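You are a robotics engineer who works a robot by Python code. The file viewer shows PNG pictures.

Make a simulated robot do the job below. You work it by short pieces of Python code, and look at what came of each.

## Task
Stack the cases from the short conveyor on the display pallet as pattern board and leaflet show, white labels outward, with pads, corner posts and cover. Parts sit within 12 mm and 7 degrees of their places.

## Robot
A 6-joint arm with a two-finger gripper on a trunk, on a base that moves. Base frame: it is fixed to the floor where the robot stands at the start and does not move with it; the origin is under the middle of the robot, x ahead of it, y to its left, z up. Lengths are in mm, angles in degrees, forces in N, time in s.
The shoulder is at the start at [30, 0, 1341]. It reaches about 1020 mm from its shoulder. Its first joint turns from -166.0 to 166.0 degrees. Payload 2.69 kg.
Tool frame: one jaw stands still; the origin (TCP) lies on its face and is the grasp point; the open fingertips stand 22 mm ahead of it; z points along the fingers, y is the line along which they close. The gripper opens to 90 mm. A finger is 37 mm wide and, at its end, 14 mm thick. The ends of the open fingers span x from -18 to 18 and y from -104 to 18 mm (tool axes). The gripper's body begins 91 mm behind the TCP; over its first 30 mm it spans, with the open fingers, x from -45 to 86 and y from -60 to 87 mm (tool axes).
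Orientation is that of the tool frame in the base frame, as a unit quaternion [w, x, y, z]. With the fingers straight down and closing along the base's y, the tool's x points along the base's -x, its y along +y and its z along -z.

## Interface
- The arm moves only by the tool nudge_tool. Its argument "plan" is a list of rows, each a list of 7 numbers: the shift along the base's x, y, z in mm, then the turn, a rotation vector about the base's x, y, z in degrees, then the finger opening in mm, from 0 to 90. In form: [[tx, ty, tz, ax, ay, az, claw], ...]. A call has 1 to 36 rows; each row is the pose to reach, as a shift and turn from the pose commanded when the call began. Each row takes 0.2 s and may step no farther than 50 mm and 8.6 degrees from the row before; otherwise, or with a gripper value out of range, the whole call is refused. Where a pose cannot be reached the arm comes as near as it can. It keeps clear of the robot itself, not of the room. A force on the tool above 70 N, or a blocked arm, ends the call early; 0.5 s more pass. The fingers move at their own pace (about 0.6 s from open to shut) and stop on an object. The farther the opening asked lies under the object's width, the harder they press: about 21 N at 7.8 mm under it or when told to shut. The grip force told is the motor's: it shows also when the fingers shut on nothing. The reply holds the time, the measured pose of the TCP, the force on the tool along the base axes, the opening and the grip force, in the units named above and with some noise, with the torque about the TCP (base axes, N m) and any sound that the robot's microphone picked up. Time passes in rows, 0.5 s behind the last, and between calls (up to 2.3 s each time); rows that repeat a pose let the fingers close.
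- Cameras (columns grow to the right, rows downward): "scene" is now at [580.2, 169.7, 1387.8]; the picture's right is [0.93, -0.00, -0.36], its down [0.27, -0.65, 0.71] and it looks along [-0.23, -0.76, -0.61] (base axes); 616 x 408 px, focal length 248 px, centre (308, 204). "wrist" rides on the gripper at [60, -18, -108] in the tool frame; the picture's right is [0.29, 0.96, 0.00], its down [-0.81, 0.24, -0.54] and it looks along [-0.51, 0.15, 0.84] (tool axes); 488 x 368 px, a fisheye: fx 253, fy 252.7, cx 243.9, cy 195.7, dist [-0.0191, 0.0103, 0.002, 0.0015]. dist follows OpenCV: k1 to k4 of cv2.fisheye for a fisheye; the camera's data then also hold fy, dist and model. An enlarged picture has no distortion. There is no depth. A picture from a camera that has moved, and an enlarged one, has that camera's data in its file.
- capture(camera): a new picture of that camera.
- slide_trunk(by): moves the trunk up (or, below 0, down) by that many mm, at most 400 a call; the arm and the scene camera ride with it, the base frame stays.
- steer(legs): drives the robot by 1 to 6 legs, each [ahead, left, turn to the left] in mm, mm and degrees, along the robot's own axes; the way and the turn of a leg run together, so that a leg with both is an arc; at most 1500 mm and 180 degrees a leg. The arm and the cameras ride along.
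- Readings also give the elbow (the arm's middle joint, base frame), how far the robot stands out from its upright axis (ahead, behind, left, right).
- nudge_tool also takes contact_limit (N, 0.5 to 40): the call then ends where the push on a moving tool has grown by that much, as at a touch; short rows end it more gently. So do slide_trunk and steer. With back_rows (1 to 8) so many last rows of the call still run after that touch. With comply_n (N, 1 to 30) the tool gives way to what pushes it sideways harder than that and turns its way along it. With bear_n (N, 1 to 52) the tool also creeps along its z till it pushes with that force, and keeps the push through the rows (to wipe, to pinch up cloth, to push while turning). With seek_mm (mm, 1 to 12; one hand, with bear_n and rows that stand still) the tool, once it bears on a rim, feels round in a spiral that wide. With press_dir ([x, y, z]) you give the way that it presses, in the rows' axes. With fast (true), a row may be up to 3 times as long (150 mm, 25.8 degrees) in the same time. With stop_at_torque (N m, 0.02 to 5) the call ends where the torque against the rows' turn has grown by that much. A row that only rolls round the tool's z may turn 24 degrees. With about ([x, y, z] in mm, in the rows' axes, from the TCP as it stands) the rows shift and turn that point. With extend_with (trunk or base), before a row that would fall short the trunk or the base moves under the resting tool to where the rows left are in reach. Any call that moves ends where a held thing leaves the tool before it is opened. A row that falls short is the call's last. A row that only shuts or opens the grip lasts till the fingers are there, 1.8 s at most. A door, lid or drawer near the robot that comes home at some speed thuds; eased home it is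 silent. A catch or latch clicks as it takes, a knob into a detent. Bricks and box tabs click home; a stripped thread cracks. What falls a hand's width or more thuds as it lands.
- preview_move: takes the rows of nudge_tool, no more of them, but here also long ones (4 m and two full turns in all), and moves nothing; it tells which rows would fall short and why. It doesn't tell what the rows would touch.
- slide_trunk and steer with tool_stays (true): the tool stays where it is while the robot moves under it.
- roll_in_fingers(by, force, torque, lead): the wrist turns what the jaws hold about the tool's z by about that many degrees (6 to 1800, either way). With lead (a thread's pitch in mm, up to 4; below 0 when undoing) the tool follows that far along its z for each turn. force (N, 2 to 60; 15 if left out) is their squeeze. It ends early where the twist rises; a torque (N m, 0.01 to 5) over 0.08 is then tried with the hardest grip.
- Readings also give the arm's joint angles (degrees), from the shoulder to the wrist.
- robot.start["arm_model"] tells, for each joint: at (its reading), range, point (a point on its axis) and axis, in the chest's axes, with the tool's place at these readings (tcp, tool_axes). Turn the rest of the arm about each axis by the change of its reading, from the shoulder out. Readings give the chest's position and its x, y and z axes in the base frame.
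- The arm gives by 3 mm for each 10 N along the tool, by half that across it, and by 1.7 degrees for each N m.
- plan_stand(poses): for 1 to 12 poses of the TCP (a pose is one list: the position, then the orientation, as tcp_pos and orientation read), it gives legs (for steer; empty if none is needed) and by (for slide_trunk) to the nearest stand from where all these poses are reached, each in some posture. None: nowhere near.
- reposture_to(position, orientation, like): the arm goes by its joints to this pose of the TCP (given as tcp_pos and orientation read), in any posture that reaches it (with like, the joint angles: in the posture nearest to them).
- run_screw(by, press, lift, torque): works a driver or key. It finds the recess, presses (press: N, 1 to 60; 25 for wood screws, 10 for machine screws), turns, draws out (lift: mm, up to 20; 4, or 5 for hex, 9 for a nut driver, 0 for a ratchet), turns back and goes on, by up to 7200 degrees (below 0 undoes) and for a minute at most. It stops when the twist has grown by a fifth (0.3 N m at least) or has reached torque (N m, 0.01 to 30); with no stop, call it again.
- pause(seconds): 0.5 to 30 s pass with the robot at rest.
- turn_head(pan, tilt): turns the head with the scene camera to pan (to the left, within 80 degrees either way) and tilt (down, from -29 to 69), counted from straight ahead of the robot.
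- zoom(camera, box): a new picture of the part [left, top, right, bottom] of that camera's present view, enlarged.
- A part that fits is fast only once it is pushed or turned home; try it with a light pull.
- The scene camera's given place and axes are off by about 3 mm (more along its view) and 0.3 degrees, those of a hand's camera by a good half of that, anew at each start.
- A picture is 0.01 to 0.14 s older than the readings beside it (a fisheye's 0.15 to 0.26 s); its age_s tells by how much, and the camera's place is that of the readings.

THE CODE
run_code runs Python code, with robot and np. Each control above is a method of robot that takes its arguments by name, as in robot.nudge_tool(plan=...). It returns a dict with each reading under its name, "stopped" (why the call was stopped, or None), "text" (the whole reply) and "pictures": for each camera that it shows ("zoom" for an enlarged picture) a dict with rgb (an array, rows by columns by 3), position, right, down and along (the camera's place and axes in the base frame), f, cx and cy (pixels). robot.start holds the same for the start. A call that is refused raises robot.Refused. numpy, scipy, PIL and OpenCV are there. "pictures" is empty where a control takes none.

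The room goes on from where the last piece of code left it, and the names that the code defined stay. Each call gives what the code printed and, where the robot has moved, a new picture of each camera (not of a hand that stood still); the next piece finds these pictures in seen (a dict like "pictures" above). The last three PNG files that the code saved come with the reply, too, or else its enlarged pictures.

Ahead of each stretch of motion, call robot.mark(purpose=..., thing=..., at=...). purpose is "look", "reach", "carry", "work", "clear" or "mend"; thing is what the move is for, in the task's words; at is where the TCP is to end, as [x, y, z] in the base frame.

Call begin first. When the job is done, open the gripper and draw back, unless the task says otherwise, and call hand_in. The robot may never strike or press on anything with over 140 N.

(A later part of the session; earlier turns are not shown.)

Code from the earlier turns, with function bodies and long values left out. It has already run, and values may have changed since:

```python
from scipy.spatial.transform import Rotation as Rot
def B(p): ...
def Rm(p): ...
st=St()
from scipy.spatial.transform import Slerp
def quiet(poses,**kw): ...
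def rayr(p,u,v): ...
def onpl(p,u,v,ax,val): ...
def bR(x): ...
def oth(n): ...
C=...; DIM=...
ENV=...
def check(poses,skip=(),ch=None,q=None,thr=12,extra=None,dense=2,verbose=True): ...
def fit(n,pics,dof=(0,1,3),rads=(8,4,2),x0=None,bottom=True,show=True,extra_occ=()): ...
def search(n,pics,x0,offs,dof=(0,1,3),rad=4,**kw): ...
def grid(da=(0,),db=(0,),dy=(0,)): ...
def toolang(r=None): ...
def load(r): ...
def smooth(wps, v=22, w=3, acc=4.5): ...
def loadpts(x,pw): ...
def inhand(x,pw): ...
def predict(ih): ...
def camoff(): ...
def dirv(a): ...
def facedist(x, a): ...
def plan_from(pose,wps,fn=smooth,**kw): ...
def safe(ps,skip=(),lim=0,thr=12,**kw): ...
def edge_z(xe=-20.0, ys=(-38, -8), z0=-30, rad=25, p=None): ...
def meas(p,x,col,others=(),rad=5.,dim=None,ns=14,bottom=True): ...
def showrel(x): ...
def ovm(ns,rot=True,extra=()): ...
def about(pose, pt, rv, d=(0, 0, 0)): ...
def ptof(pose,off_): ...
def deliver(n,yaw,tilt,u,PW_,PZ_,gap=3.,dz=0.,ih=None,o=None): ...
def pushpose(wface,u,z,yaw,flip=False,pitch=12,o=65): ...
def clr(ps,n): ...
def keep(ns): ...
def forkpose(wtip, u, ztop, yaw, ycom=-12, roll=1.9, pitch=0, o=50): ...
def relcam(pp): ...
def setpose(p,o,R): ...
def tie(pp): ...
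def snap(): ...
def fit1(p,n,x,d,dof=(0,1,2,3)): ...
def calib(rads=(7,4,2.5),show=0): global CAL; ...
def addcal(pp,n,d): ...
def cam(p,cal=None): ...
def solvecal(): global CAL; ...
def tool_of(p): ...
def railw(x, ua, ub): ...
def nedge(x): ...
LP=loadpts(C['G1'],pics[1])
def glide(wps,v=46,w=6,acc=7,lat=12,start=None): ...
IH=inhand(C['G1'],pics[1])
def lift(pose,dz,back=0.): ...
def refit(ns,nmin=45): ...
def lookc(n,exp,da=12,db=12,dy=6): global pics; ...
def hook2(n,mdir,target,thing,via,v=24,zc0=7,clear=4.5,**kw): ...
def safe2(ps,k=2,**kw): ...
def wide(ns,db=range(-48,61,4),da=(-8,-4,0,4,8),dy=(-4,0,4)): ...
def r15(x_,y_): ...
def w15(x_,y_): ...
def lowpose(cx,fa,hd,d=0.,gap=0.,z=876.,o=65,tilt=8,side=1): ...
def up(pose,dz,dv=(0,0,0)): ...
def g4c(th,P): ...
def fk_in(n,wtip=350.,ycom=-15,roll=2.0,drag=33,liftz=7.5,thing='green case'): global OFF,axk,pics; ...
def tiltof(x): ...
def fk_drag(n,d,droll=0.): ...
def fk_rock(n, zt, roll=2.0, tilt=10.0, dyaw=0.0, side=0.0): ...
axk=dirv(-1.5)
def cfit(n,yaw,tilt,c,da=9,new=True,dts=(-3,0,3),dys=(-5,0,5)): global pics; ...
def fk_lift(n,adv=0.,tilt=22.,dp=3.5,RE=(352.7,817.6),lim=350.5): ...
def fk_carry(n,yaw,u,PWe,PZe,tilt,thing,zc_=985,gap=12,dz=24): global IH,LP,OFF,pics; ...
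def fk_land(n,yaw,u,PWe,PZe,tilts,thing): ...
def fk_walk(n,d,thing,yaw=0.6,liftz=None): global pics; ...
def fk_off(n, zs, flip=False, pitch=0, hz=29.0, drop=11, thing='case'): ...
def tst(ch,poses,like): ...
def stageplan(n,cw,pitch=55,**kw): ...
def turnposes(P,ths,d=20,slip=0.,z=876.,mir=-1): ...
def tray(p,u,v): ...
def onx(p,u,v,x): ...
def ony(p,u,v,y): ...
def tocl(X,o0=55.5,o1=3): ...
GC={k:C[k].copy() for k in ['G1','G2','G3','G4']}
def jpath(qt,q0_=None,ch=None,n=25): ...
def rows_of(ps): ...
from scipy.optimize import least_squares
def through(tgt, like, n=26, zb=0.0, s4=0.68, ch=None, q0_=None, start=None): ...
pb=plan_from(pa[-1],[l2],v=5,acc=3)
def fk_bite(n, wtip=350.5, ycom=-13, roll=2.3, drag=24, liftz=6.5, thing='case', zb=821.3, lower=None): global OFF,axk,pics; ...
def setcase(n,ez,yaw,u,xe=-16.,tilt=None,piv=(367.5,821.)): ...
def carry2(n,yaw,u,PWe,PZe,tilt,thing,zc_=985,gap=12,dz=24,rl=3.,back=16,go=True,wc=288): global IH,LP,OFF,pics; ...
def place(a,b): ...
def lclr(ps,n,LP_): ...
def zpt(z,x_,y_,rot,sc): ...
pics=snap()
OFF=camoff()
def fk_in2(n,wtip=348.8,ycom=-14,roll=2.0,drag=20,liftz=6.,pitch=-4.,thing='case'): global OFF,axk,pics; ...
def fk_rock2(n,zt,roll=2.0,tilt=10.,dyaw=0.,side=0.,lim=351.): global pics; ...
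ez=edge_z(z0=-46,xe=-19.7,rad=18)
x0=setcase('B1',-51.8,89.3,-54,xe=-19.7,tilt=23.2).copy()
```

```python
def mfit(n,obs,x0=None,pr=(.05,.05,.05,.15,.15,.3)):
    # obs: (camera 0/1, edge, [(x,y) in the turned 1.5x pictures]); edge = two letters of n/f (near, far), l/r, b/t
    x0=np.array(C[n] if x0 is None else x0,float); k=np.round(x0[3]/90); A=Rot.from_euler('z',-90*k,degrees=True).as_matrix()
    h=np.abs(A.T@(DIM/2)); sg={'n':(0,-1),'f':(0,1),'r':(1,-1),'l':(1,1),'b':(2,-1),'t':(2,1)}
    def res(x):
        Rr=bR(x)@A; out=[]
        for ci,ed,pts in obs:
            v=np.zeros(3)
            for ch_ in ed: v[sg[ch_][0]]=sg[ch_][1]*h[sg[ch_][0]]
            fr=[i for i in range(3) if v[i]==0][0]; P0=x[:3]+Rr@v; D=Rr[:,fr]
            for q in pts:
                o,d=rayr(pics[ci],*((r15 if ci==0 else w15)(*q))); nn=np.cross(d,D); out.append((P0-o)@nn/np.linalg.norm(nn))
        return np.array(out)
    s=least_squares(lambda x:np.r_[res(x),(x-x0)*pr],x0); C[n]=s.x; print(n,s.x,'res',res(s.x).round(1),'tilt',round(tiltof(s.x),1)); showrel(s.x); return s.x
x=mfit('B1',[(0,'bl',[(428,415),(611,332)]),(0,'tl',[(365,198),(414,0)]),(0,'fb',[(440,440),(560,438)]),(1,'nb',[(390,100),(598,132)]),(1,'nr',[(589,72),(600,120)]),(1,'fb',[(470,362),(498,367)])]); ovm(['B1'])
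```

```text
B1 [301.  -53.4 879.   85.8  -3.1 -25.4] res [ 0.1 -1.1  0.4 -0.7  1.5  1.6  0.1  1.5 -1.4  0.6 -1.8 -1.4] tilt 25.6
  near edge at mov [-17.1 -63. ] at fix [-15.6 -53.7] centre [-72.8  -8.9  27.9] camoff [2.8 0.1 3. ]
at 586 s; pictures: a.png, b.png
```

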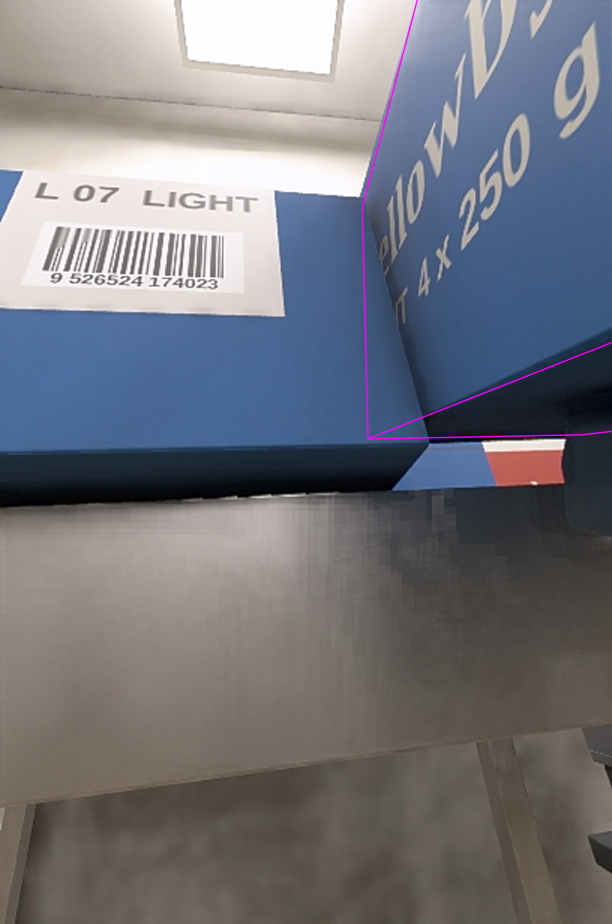

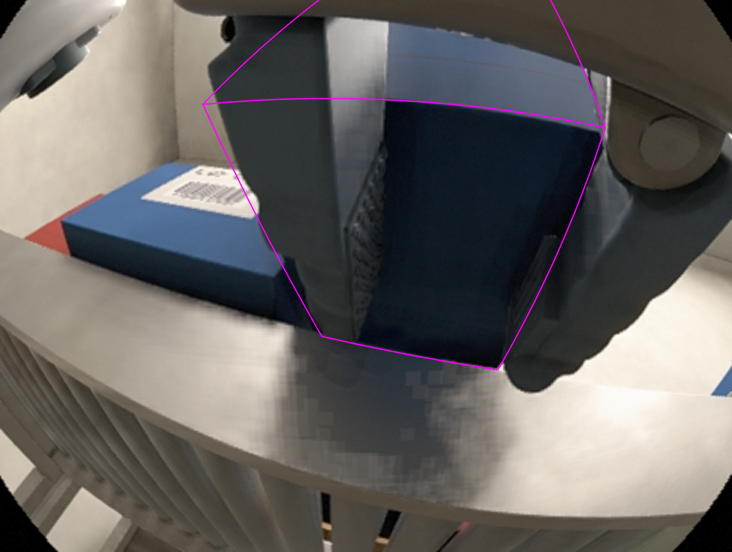

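```python
def carry3(n,yaw,u,PWe,PZe,tilt,thing,via,gap=12,dz=24,rl=2.5,back=16,go=True,lim=2):
    global IH,LP,OFF,pics
    IH=inhand(C[n],pics[1]); LP=loadpts(C[n],pics[1]); OFF=np.array([2.5,1.,2.]); o=st.o
    d0=deliver(n,yaw,tilt,u,PWe,PZe,gap=gap,dz=dz); p0=Rm(st.p); pe=Rm(d0[0]); Rc_=Rot.from_rotvec(B([np.radians(rl),0,0]))*d0[1]; Rh=Slerp([0,1],Rot.concatenate([st.R,Rc_]))(.3)
    wp=[(B(p0+[-back,-6,40]),Rh,o)]+[(B([a,b if abs(b)>25 else pe[1]+b,c]),Rc_,o) for a,b,c in via]
    pa=glide(wp+[d0],v=46,acc=8,lat=15); assert len(pa)<=36; print(pe)
    if not go: check(pa,skip=(n,),extra=LP,thr=20); return pa
    safe2(pa,3,skip=(n,),extra=LP,thr=15,lim=lim)
    robot.mark(purpose='carry',thing=thing,at=list(map(float,pa[-1][0]))); r=quiet(pa); print(load(r),toolang())
    pics=snap(); x=search(n,pics,predict(IH),grid(range(-9,10,3),(-3,0,3),(-3,0,3)),dof=(0,1,2,3,4,5)); showrel(x); IH=inhand(x,pics[1]); OFF=camoff(); return x
setcase('B1',-52.5,88.2,-53,xe=-19.5,tilt=23.4)
via=[(292,-170,890),(294,-330,903),(298,-510,900),(322,-3,870)]
pa=carry3('B1',90.6,-593,431,795.5,20,'blue case',via,go=False); print(lclr(pa,'B2',LP)[:6],lclr(pa,'B3',LP),lclr(pa,'B4',LP)[:6])
```

```text
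N [251.9 -40.  795.5] tilt 23.4 [303.9 -53.  881.7  88.2   0.  -23.4]
  near edge at mov [-22.9 -57.8] at fix [-19.5 -52.5] centre [-73.9  -8.6  31.8] camoff [2.8 0.1 3. ]
[ 390.5 -582.1  788. ]
rows 23 ikerr 0.0 jmargin 5 minJ5 84 maxdq 7 qend [ 38.  81.   0.  60. -40. -84.  27.] near {'conv': (13.1, 'mov', 0), 'pad1': (19.7, 'mov', 22), 'B2': (1.0, 'load', 0), 'G4': (9.1, 'mov', 22), 'B3': (10.2, 'load', 22)}
[2.0, 2.2, 5.7, 18.0, 43.0, 77.7] [245.3, 245.2, 242.5, 230.3, 205.7, 172.0, 130.8, 88.6, 51.9, 39.2, 39.8, 39.5, 38.8, 40.1, 37.1, 24.5, 18.6, 24.5, 27.5, 23.5, 17.6, 13.0, 11.3] [60.9, 65.3, 72.3, 78.5, 80.8, 80.6]
at 586 s; pictures: none, as the robot has not moved
```

```python
via=[(292,-170,892),(294,-330,908),(296,-530,908),(320,-8,875)]
pa=carry3('B1',90.6,-594,431,795.5,20,'blue case',via,go=False); print(lclr(pa,'B3',LP))
x=carry3('B1',90.6,-594,431,795.5,20,'blue case',via); print(edge_z(z0=-53,xe=-19.7,rad=18)); ovm(['B1','B3','G4'],extra=[ENV['pad1']])
```

```text
[ 390.5 -583.1  788. ]
rows 24 ikerr 0.0 jmargin 5 minJ5 84 maxdq 7 qend [ 38.  81.   0.  60. -40. -84.  27.] near {'conv': (13.0, 'mov', 0), 'pad1': (19.7, 'mov', 23), 'B2': (1.0, 'load', 0), 'G4': (9.1, 'mov', 23), 'B3': (11.2, 'load', 23)}
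[245.3, 245.2, 242.8, 231.4, 207.9, 175.4, 135.5, 94.7, 59.0, 43.6, 44.8, 44.8, 44.8, 47.1, 46.6, 44.4, 29.9, 27.0, 31.5, 32.1, 26.2, 19.2, 14.2, 12.3]
[ 390.5 -583.1  788. ]
rows 21 ikerr 0.0 jmargin 6 minJ5 84 maxdq 7 qend [ 38.  81.   0.  60. -40. -84.  27.] near {'G4': (9.1, 'mov', 20), 'B3': (11.2, 'load', 20)}
tcp [ 389.9 -586.4  785.5] cmd [ 390.5 -583.1  788. ] F [ -0.9  -0.6 -11.8] T [169.  21.  30.] o 50.4 g 0.8 
Fz -11.8 y -14 z 2 [  6.  -23.    1.3]
B1 [ 372.5 -596.9  857.1   89.5   -3.   -19.6] n [9, 1] med 0.01 inl 1.0
  near edge at mov [-21.3 -78.4] at fix [-20.  -70.7] centre [-73.5  -7.6  13.6] camoff [2.7 2.6 3.7]
[-58.75, -54.25]
at 592 s; pictures: scene, wrist, a.png, b.png
```

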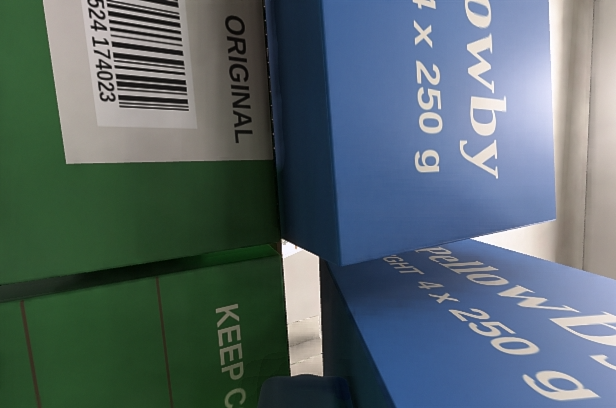

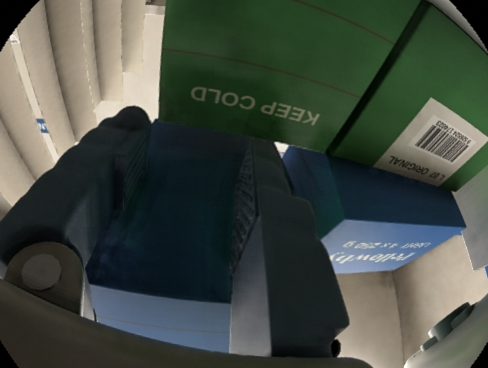

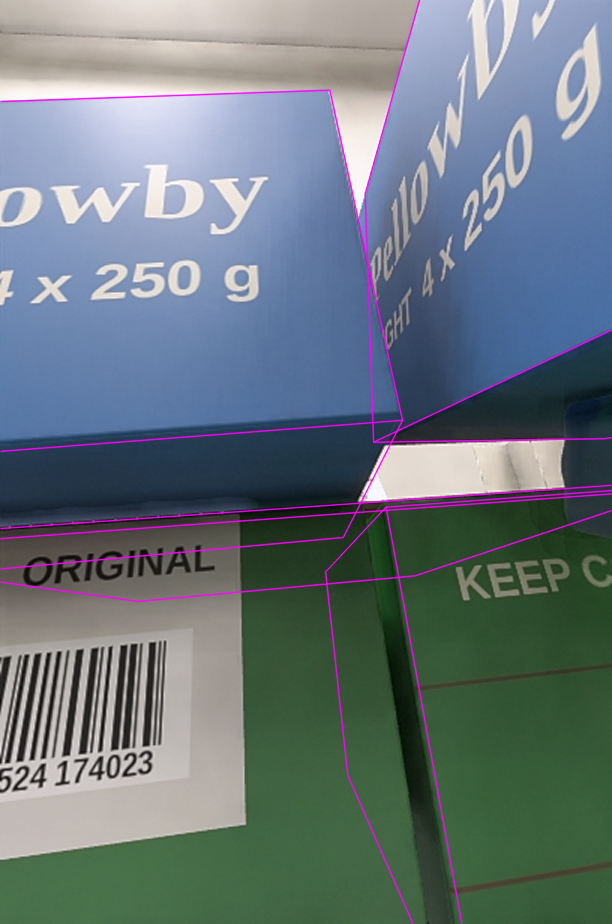

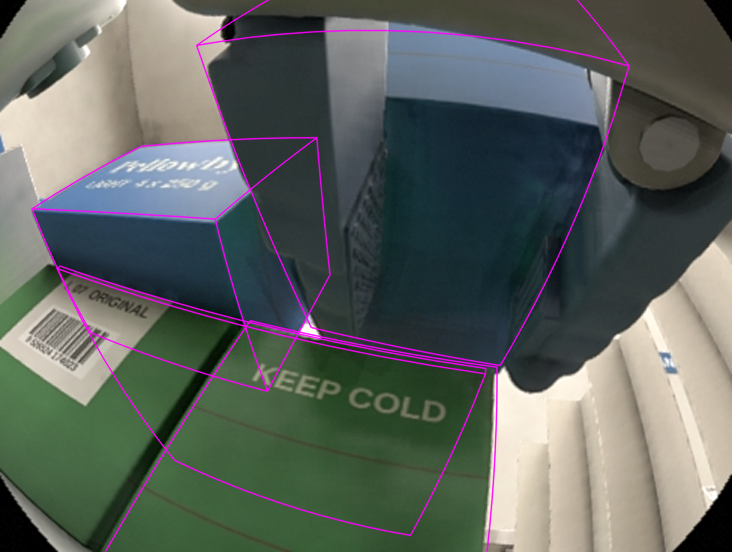

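```python
def ihfit(n,obs,yaw,p0=(-9,-53,-4.5),long=True):
    # the case lies on the fingers: unknowns are its centre's tool y, its near edge's tool z at the fixed finger, and its turn
    T_,Rt_=tool_of(pics[1]); k=np.round(yaw/90); A=Rot.from_euler('z',-90*k,degrees=True).as_matrix(); h=np.abs(A.T@(DIM/2))
    sg={'n':(0,-1),'f':(0,1),'r':(1,-1),'l':(1,1),'b':(2,-1),'t':(2,1)}
    def pose(v):
        xe=(-19.7 if v[1]<-29 else -15.9)+v[3]; a=np.array([xe,7,v[1]]); b=np.array([-15.4,7,21.5]); c=np.array([-18+v[4],-57,12.])
        nz=np.cross(c-a,b-a); nz=nz/np.linalg.norm(nz)*-np.sign(nz[0]); f=np.array([0,np.sin(np.radians(v[2])),np.cos(np.radians(v[2]))]); f-=nz*(f@nz); f/=np.linalg.norm(f); l=np.cross(nz,f)
        cc=a+f*h[0]+nz*h[2]; cc=cc+l*(v[0]-cc[1])/l[1]; return T_+Rt_@cc,Rt_@np.c_[f,l,nz]
    def res(v):
        cc,Rr=pose(v); out=[]
        for ci,ed,pts in obs:
            q_=np.zeros(3)
            for ch_ in ed: q_[sg[ch_][0]]=sg[ch_][1]*h[sg[ch_][0]]
            fr=[i for i in range(3) if q_[i]==0][0]; P0=cc+Rr@q_+(Rt_[:,0]*v[5] if ci==0 else 0); D=Rr[:,fr]
            for q in pts:
                o,d=rayr(pics[ci],*((r15 if ci==0 else w15)(*q))); nn=np.cross(d,D); out.append((P0-o)@nn/np.linalg.norm(nn))
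        return np.array(out)
    v0=np.r_[p0,0,0,0]; s=least_squares(lambda v:np.r_[res(v),(v-v0)*[.02,.02,.05,.7,.7,.2]],v0); cc,Rr=pose(s.x)
    C[n]=x=np.r_[cc,Rot.from_matrix(Rr@A.T).as_euler('ZYX',degrees=True)]; print('v',s.x,'res',res(s.x).round(1)); print(n,x,'tilt',round(tiltof(x),1)); showrel(x); return x
x=ihfit('B1',[(1,'nb',[(390,97),(597,127)]),(1,'nr',[(588,70),(599,115)]),(0,'tl',[(370,182),(419,2)]),(0,'bl',[(420,420),(611,332)]),(0,'fb',[(400,443),(560,438)])],90); IH=inhand(x,pics[1]); ovm(['B1','B3'])
```

```text
v [-10.7 -51.9  -7.6   0.6   0.6   0.1] res [-0.3  0.3 -1.3  1.3  0.1 -0.   0.1 -0.   0.2 -0.2]
B1 [ 389.1 -598.4  864.2   88.7   -2.7  -20.1] tilt 20.1
  near edge at mov [-21.1 -60.4] at fix [-19.1 -51.9] centre [-73.7 -10.7  31.4] camoff [2.7 2.6 3.7]
at 592 s; pictures: a.png, b.png
```

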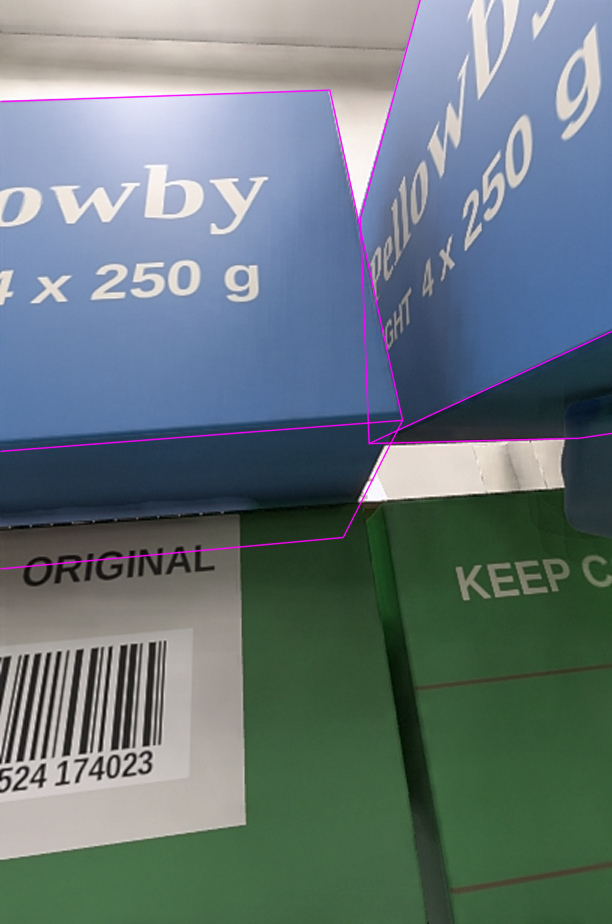

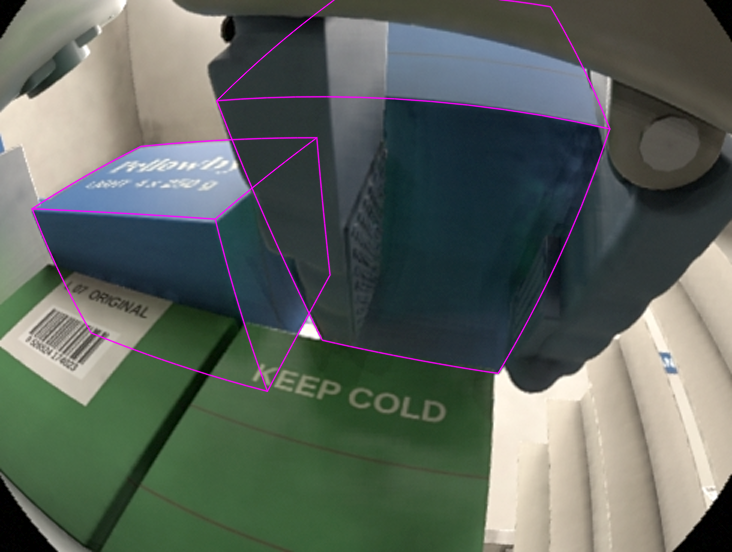

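```python
def fk_land2(n,yaw,u,PWe,PZe,tilts,thing):
    global pics
    wp=[deliver(n,yaw,g,u,PWe,PZe,gap=gp,dz=dz) for g,gp,dz in tilts]
    pa=smooth(wp,v=8,w=2.5,acc=3); check(pa,skip=(n,),thr=6,extra=None)
    robot.mark(purpose='carry',thing=thing,at=list(map(float,pa[-1][0]))); r=quiet(pa+[pa[-1]]); print(load(r),toolang())
    pics=snap(); hd=facedist(np.r_[0,0,0,yaw],180)[0]; xe=-19.7 if hd>60 else -16.; ez=edge_z(xe=xe,z0=IH[0][2]-hd-3,rad=16); print('edge',ez)
    T_,Rt_=tool_of(pics[1]); e7=ez[1]+(ez[1]-ez[0])/2; N=T_+Rt_@[xe,7,e7]
    return setcase(n,e7,yaw,u,xe=xe,tilt=float(np.degrees(np.arctan2(PZe+.5-N[2],PWe+4-N[0]))))
TL=[(14,5,9),(8,3,2),(4,3,-1.5),(0,3,-3.5)]
OFF=np.array([2.7,2.2,3.3])
x=fk_land2('B1',90.6,-588,431,795.5,TL,'blue case'); ovm(['B1','B3','G4'],extra=[ENV['pad1']])
```

```text
rows 12 ikerr 0.0 jmargin 31 minJ5 67 maxdq 2 qend [ 39.  71.   0.  68. -53. -67.  32.] near {'G4': (0.7, 'mov', 6)}
tcp [ 400.3 -577.8  778.5] cmd [ 400.9 -577.4  778.7] F [-1.6  0.5 -3. ] T [ -54. -156.   20.] o 50.1 g 0.2 
Fz -3.0 y 18 z -52 [ 8.5 -3.   1.4]
edge [-59.678133294099965, -56.178133294099965]
N [ 343.4 -581.   795.3] tilt 0.5 [ 425.3 -588.   854.2   90.6    0.    -0.5]
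  near edge at mov [-21.7 -63.1] at fix [-19.7 -54.4] centre [-74.8 -10.6  28.6] camoff [1.7 1.9 0.4]
at 594 s; pictures: scene, wrist, a.png, b.png
```

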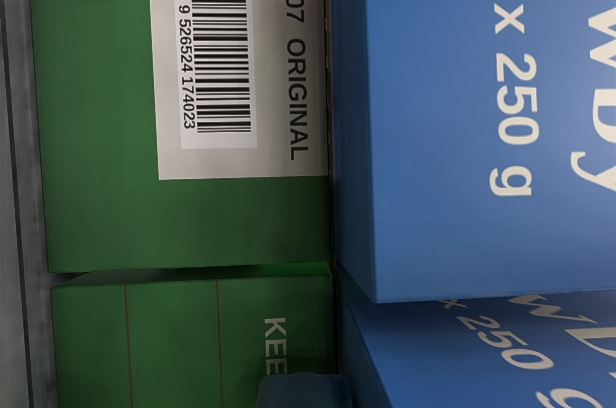

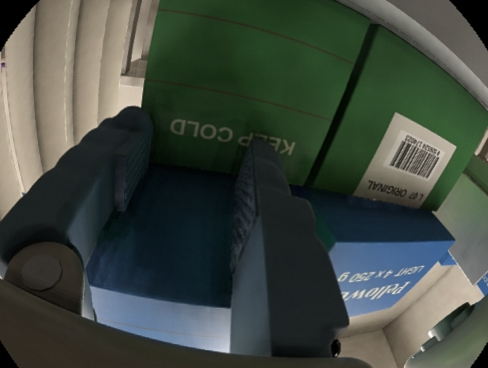

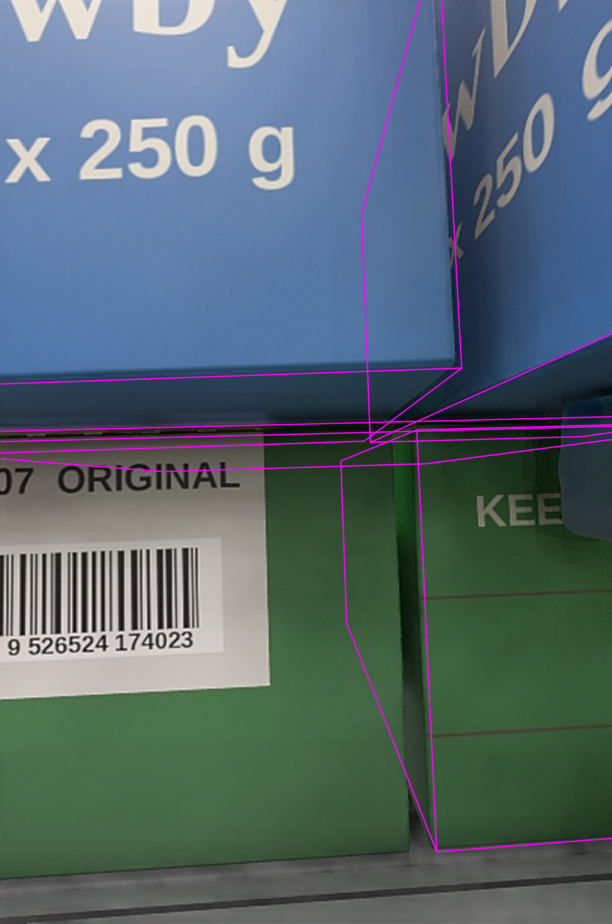

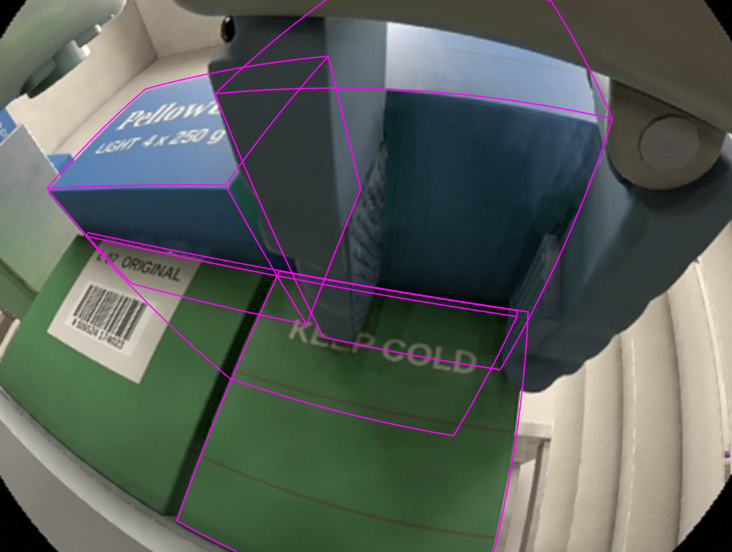

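```python
x=fk_walk('B1',38,'blue case'); ez=edge_z(z0=-20,xe=-19,rad=18); print(ez); ovm(['B1','B3','G4'],extra=[ENV['pad1']])
```

```text
tcp [ 362.  -579.6  774.8] cmd [ 360.9 -577.8  776.3] F [ 1.2 -0.2 -1.7] T [-38. -59. -40.] o 50.1 g 0.0 
Fz -1.7 y 22 z -34 [-24.845803869511087, -21.345803869511087] expected -16.395803869511084
tcp [ 398.5 -580.6  784.8] cmd [ 399.4 -577.4  786.5] F [-1.9 -0.3 -7.6] T [293. 120.  10.] o 50.4 g 1.0 
Fz -7.6 y -39 z 16 [8.5 0.3 2.3]
B1 [ 460.6 -591.2  859.5   96.5   -0.5    1.8] inliers 8 tilt -1.9
  near edge at mov [-20.5 -24.5] at fix [-18.5 -22.4] centre [-75.2 -17.5  60.6] camoff [2.1 2.5 1.2]
[-25.5, -22.75]
at 599 s; pictures: scene, wrist, a.png, b.png
```

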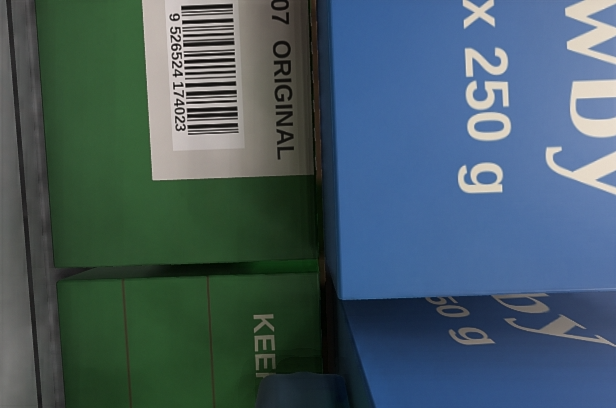

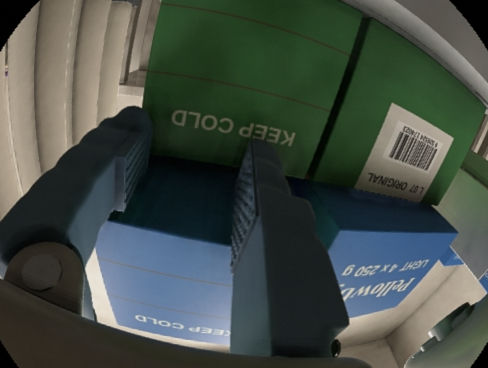

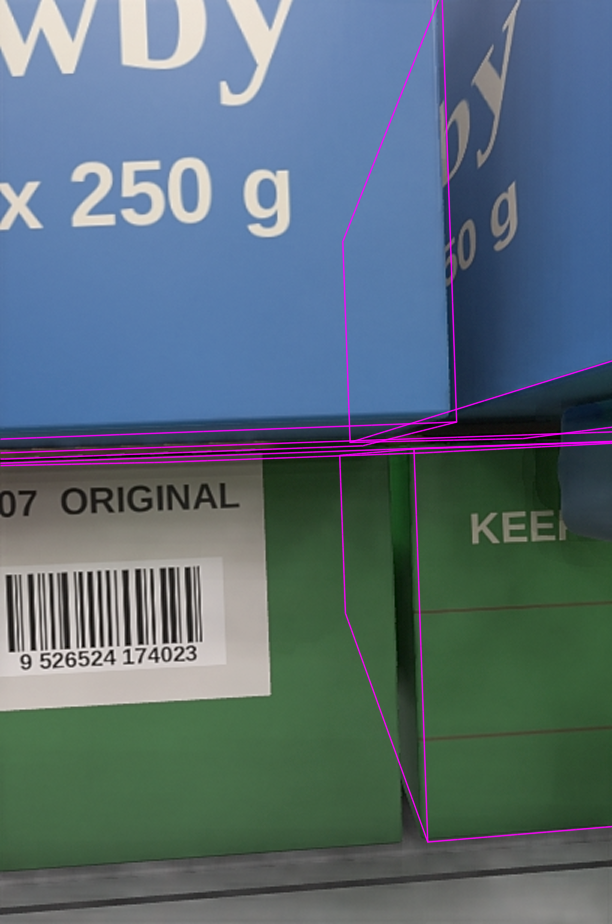

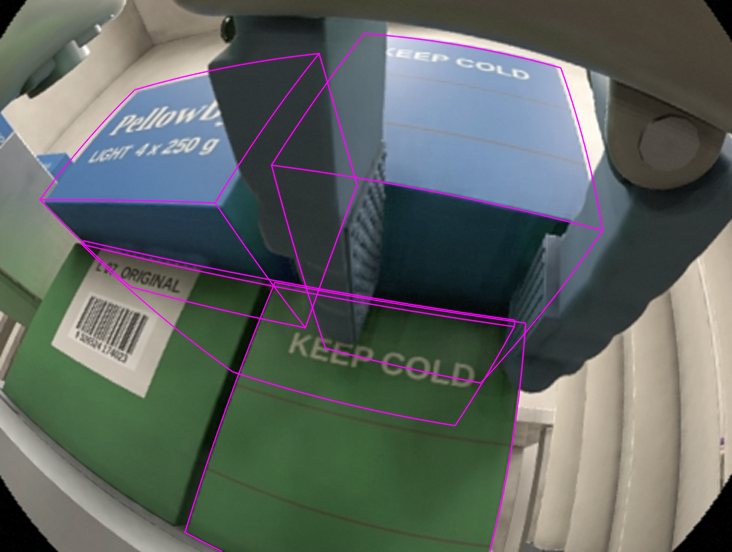

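```python
OFF=np.array([2.,2.,0.]); C['B1'][3]=94
nf,y0=fk_off('B1',795.5,pitch=0,hz=34.,drop=12,thing='blue case')
pics=snap(); OFF=camoff(); print(OFF)
for n in ('B1','B3'): search(n,pics,C[n],grid((-6,-3,0,3,6),(-6,-3,0,3,6),(-4,-2,0,2,4)),dof=(0,1,2,3))
ovm(['B1','B3','G4'],extra=[ENV['pad1']])
```

```text
tcp [ 339.9 -564.1  829.2] cmd [ 342.4 -563.4  829.5] F [-0.2  0.   0.5] T [-16. -25. -20.] o 65.2 g 0.1 
[ 3.4  0.7 -0.5]
B1 [ 454.9 -587.1  855.    96.8    0.     0. ] n [26, 39] med 0.15 inl 1.0
B3 [ 441.6 -441.6  855.1  177.7    0.     0. ] n [38, 37] med 0.1 inl 1.0
at 602 s; pictures: scene, wrist, a.png, b.png
```

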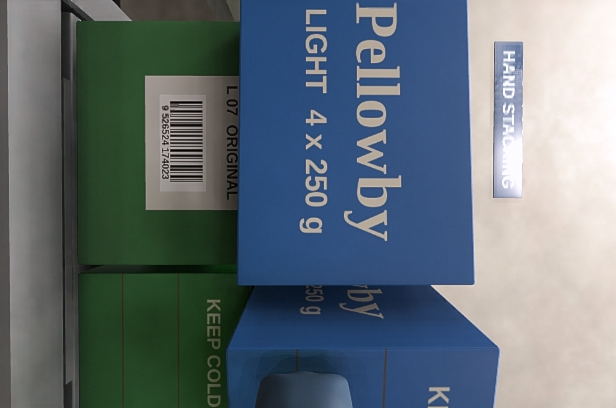

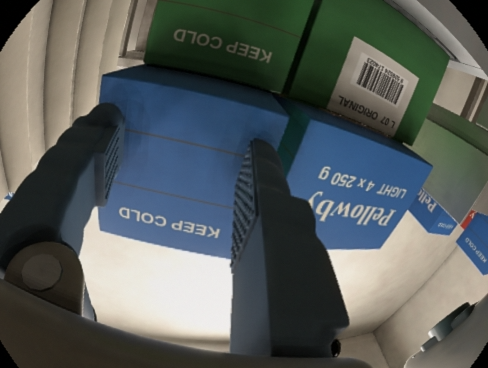

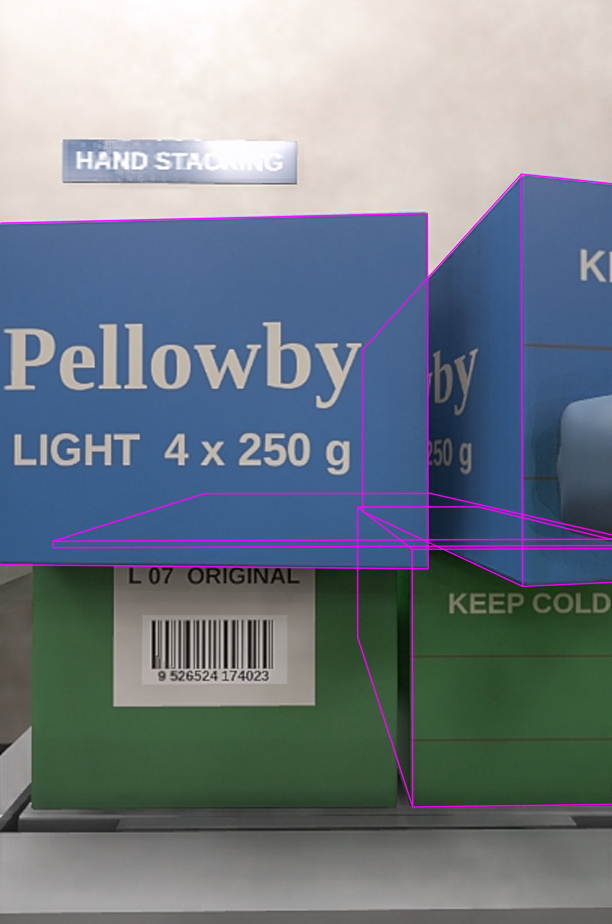

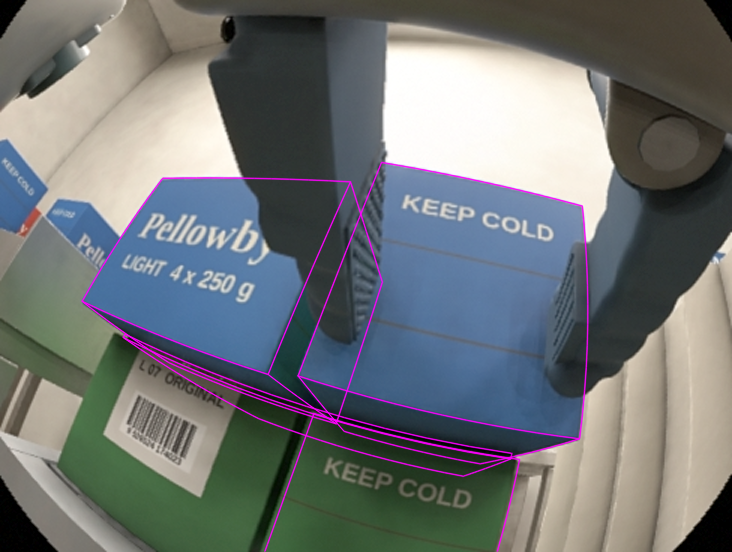

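```python
x=C['B1']; b3=C['B3'].copy(); nf=x[:3]+dirv(x[3]+90)*82.25
wp=[pushpose(nf[0]-1,nf[1],829.5,5.5,pitch=0),pushpose(nf[0]+22,-590,829.5,1.2,pitch=0),pushpose(444,-586,829.5,0.6,pitch=0)]
pa=smooth(wp,v=9,w=1.5,acc=3); safe(pa,skip=('B1',),thr=25,lim=4)
robot.mark(purpose='work',thing='push the blue case along the pad',at=list(map(float,wp[-1][0]))); r=quiet(pa+[pa[-1]])
pics=snap(); OFF=camoff(); print(OFF); C['B1'][:4]=[525,-586,855,90.6]
for n in ('B1','B3'): search(n,pics,C[n],grid((-6,-3,0,3,6),(-6,-3,0,3,6),(-2,0,2)),dof=(0,1,2,3))
print('B3 moved',C['B3']-b3); ovm(['B1','B3','G4'],extra=[ENV['pad1']])
```

```text
rows 13 ikerr 0.0 jmargin 46 minJ5 60 maxdq 2 qend [ 36.  65.   0.  73. -51. -60.  32.] near {'pad1': (15.5, 'mov', 10), 'G1': (21.5, 'fix', 12), 'G4': (18.7, 'fix', 9), 'B3': (9.9, 'fix', 11)}
tcp [ 420.2 -552.9  829.1] cmd [ 422.1 -552.2  829. ] F [-3.9  0.8  0. ] T [ 26. -52. -70.] o 65.2 g 0.3 
[ 3.1 -0.7  0.6]
B1 [ 526.5 -587.7  854.6   90.6    0.     0. ] n [10] med 0.02 inl 1.0
B3 [ 442.5 -440.2  853.9  177.6    0.     0. ] n [5, 36] med 0.12 inl 1.0
B3 moved [ 0.9  1.4 -1.2 -0.   0.   0. ]
at 605 s; pictures: scene, wrist, a.png, b.png
```

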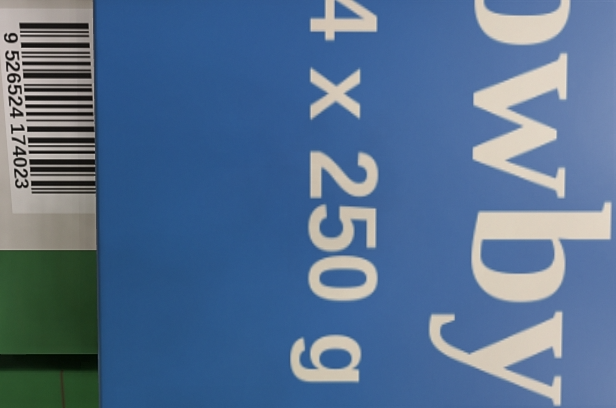

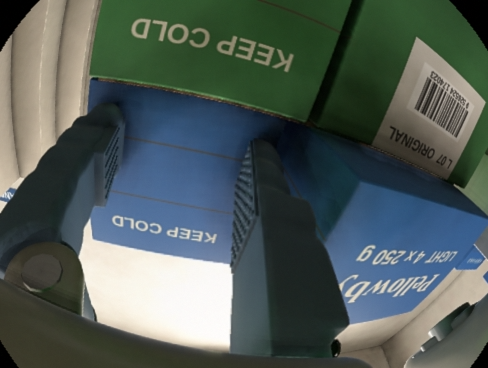

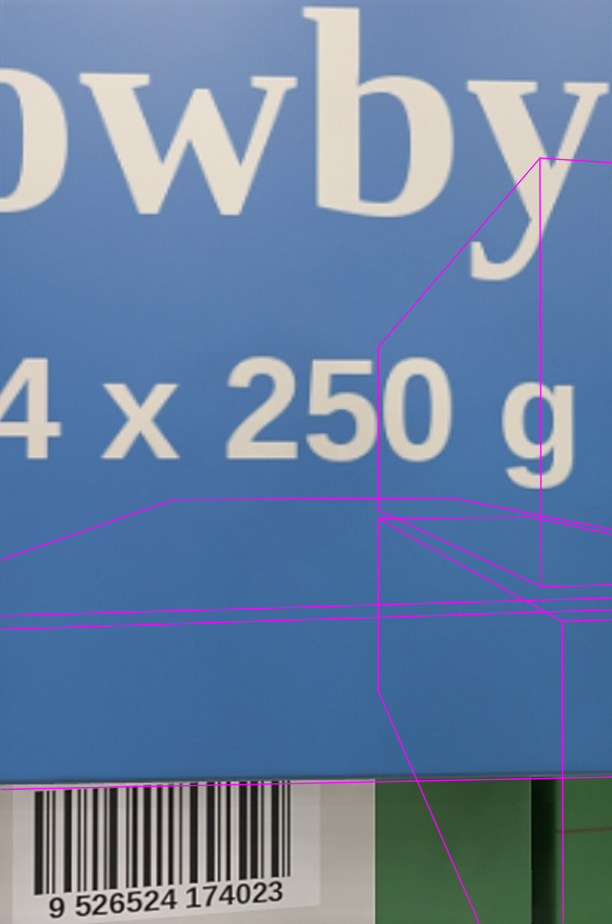

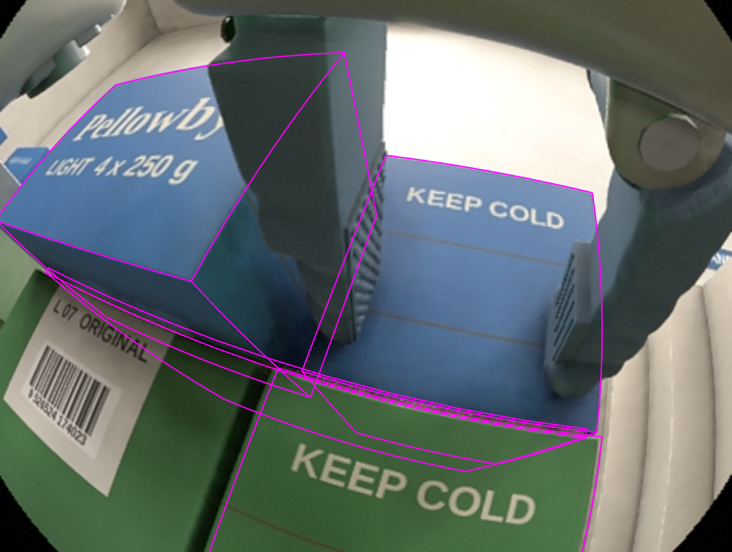

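```python
x=C['B3']; b1=C['B1'].copy(); OFF=np.array([2.5,0.5,0.]); nf=x[:3]+dirv(x[3])*54.5; cur=(st.p,st.R,st.o); sh=-10
q0_=pushpose(nf[0]-8,nf[1]+sh,888,-2.2,pitch=12); Rh=Slerp([0,1],Rot.concatenate([st.R,q0_[1]]))
pa=glide([up(cur,4,[-45,0,0]),(B([346,-530,858]),Rh(.5),65),(B([343,-450,876]),Rh(.95),65),q0_],v=36,acc=8); print(clr(pa,'B3')); safe2(pa,1,thr=20,lim=4)
wp=[pushpose(nf[0]+25,-441.5+sh,888,0.4,pitch=12),pushpose(585,-441+sh,888,0.6,pitch=12)]
pb=plan_from(pa[-1],wp,v=13,w=1.5,acc=3); safe(pa[1:]+pb,skip=('B3',),thr=25,lim=4)
robot.mark(purpose='reach',thing='blue case on the pad',at=list(map(float,q0_[0]))); r=quiet(pa)
robot.mark(purpose='work',thing='push the blue case to the back left',at=list(map(float,wp[-1][0]))); r=quiet(pb+[pb[-1]])
pics=snap(); OFF=camoff(); print(OFF); C['B3'][:4]=[639,-441,854,180.6]
for n in ('B3','B1'): search(n,pics,C[n],grid((-6,-3,0,3,6),(-6,-3,0,3,6),(-2,0,2)),dof=(0,1,2,3))
print('B1 moved',C['B1']-b1); ovm(['B1','B3','G3'],extra=[ENV['pad1']])
```

```text
[13, 17, 19, 14, 9, 15, 22, 25, 23, 16, 11, 7, 6]
rows 12 ikerr 0.0 jmargin 41 minJ5 50 maxdq 5 qend [ 26.  41.   0. 106. -40. -50.  21.] near {'pad1': (16.2, 'mov', 0), 'B1': (10.5, 'mov', 0), 'G4': (19.1, 'fix', 0), 'B3': (3.5, 'mov', 11)}
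Traceback (most recent call last):
  File "code277", line 3, in <module>
    pa=glide([up(cur,4,[-45,0,0]),(B([346,-530,858]),Rh(.5),65),(B([343,-450,876]),Rh(.95),65),q0_],v=36,acc=8); print(clr(pa,'B3')); safe2(pa,1,thr=20,lim=4)
                                                                                                                                      ~~~~~^^^^^^^^^^^^^^^^^^^
  File "code153", line 4, in safe2
    return safe(ps[k:],ch=CH,q=q,**kw)
  File "code81", line 21, in safe
    if c['err']>1 or c['jm']<1.5 or c['j5']<10 or c['dq']>25 or bad: raise RuntimeError('path check failed')
                                                                     ^^^^^^^^^^^^^^^^^^^^^^^^^^^^^^^^^^^^^^^
RuntimeError: path check failed
at 605 s; pictures: none, as the robot has not moved
```

```python
pa=glide([up(cur,4,[-50,0,0]),(B([341,-535,858]),Rh(.5),65),(B([341,-450,876]),Rh(.95),65),q0_],v=36,acc=8); print(clr(pa,'B3')); safe2(pa,1,thr=20,lim=3)
wp=[pushpose(nf[0]+25,-441.5+sh,888,0.4,pitch=12),pushpose(585,-441+sh,888,0.6,pitch=12)]
pb=plan_from(pa[-1],wp,v=13,w=1.5,acc=3); safe(pa[1:]+pb,skip=('B3',),thr=25,lim=4)
robot.mark(purpose='reach',thing='blue case on the pad',at=list(map(float,q0_[0]))); r=quiet(pa)
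robot.mark(purpose='work',thing='push the blue case to the back left',at=list(map(float,wp[-1][0]))); r=quiet(pb+[pb[-1]])
pics=snap(); OFF=camoff(); print(OFF); C['B3'][:4]=[639,-441,854,180.6]
for n in ('B3','B1'): search(n,pics,C[n],grid((-6,-3,0,3,6),(-6,-3,0,3,6),(-2,0,2)),dof=(0,1,2,3))
print('B1 moved',C['B1']-b1); ovm(['B1','B3','G3'],extra=[ENV['pad1']])
```

```text
[13, 17, 18, 17, 14, 21, 27, 30, 27, 19, 12, 8, 6]
rows 12 ikerr 0.0 jmargin 41 minJ5 50 maxdq 5 qend [ 26.  41.   0. 106. -40. -50.  21.] near {'pad1': (16.6, 'mov', 0), 'B1': (11.9, 'mov', 0), 'G4': (19.1, 'mov', 0), 'B3': (3.5, 'mov', 11)}
rows 33 ikerr 0.0 jmargin 41 minJ5 31 maxdq 5 qend [ 20.  64.   0.  55. -61. -31.  51.] near {'stopA': (19.8, 'head', 32), 'pad1': (15.7, 'fix', 0), 'G1': (21.3, 'cam', 28), 'B1': (4.1, 'mov', 0), 'G4': (18.9, 'fix', 0)}
tcp [ 357.6 -412.3  879.2] cmd [ 356.4 -413.4  878.8] F [ 0.5 -0.1  0.1] T [-5. -8.  0.] o 65.2 g 0.1 
tcp [ 556.9 -418.1  878.3] cmd [ 559.8 -417.7  878.8] F [-5.   1.5 -0.7] T [ -5. -80. -50.] o 65.2 g 0.1 
[ 2.1  0.5 -0.5]
B3 [ 639.9 -445.1  855.   180.2    0.     0. ] n [59, 31] med 0.22 inl 1.0
B1 not seen
B1 moved [0. 0. 0. 0. 0. 0.]
at 613 s; pictures: scene, wrist, a.png, b.png
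```

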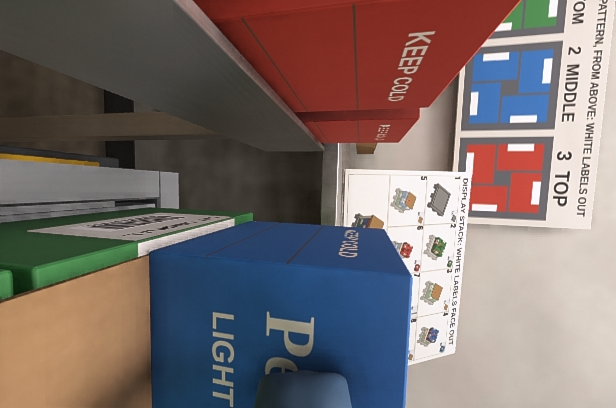

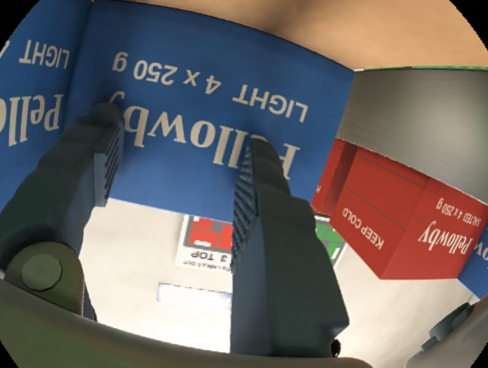

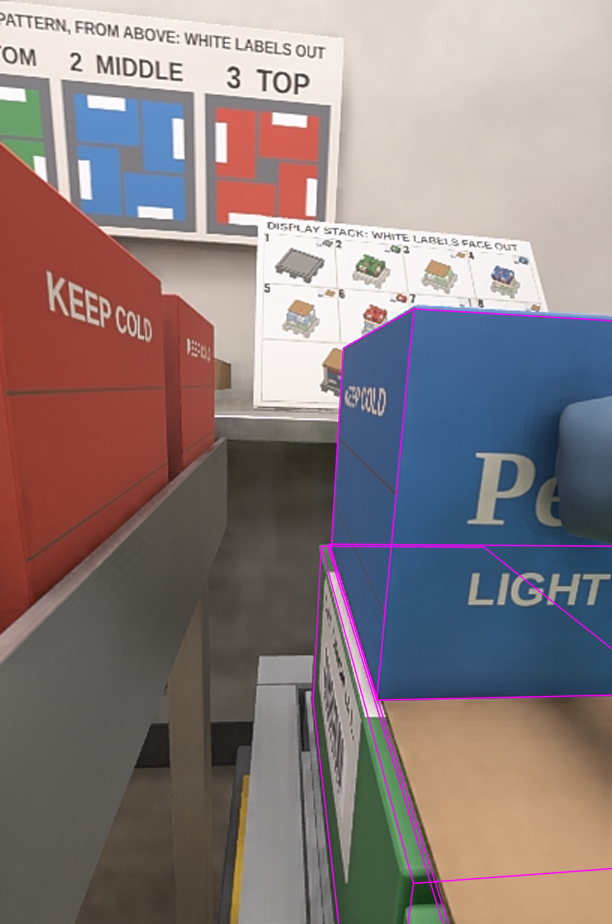

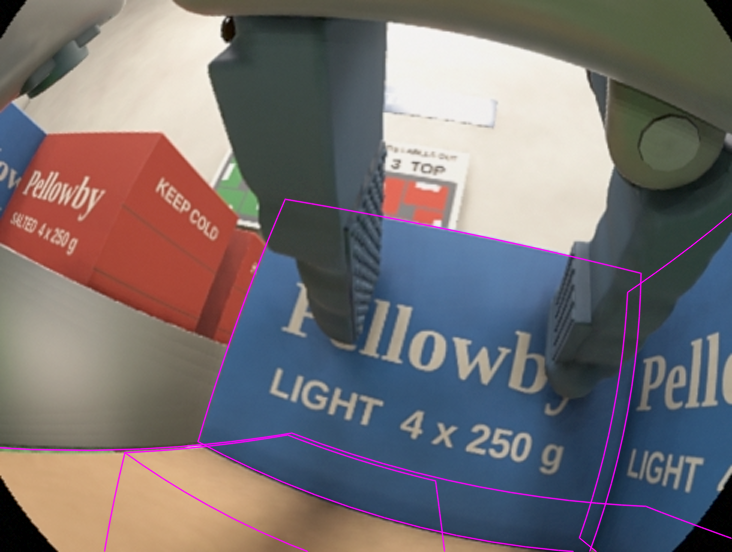

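```python
cur=(st.p,st.R,st.o); e=about(cur,ptof(cur,[0,-33,24]),[0,0,0.4],[14.5,5.5,0]); pa=smooth([e],v=5,acc=3); safe(pa,skip=('B3',),thr=20,lim=4)
r=quiet(pa+[pa[-1]])
pics=snap(); C['B3'][:2]=[654,-441]; search('B3',pics,C['B3'],grid((-3,0,3),(-3,0,3)),dof=(0,1,2,3))
for k in ('G3',): print(fit(k,pics,dof=(0,1,2,3),rads=(4,2),show=False)); C[k]=GC[k].copy()
print('pad left edge',onpl(pics[0],*r15(400,760),2,795.5))
ovm(['B1','B3','G3'],extra=[ENV['pad1']])
```

```text
rows 5 ikerr 0.0 jmargin 48 minJ5 29 maxdq 2 qend [ 20.  67.   0.  50. -65. -29.  56.] near {'stopA': (15.5, 'head', 4), 'pad1': (18.1, 'cam', 0)}
tcp [ 573.8 -412.   880.4] cmd [ 574.  -412.4  878.8] F [-6.  -0.3  0.9] T [   7. -100. -130.] o 65.2 g 1.0 
B3 [ 655.6 -442.3  854.9  180.2    0.     0. ] n [60, 30] med 0.19 inl 1.0
[ 632.7 -411.5  730.5  -89.8    0.     0. ]
pad left edge [ 582.6 -359.9  795.5]
at 614 s; pictures: scene, wrist, a.png, b.png
```

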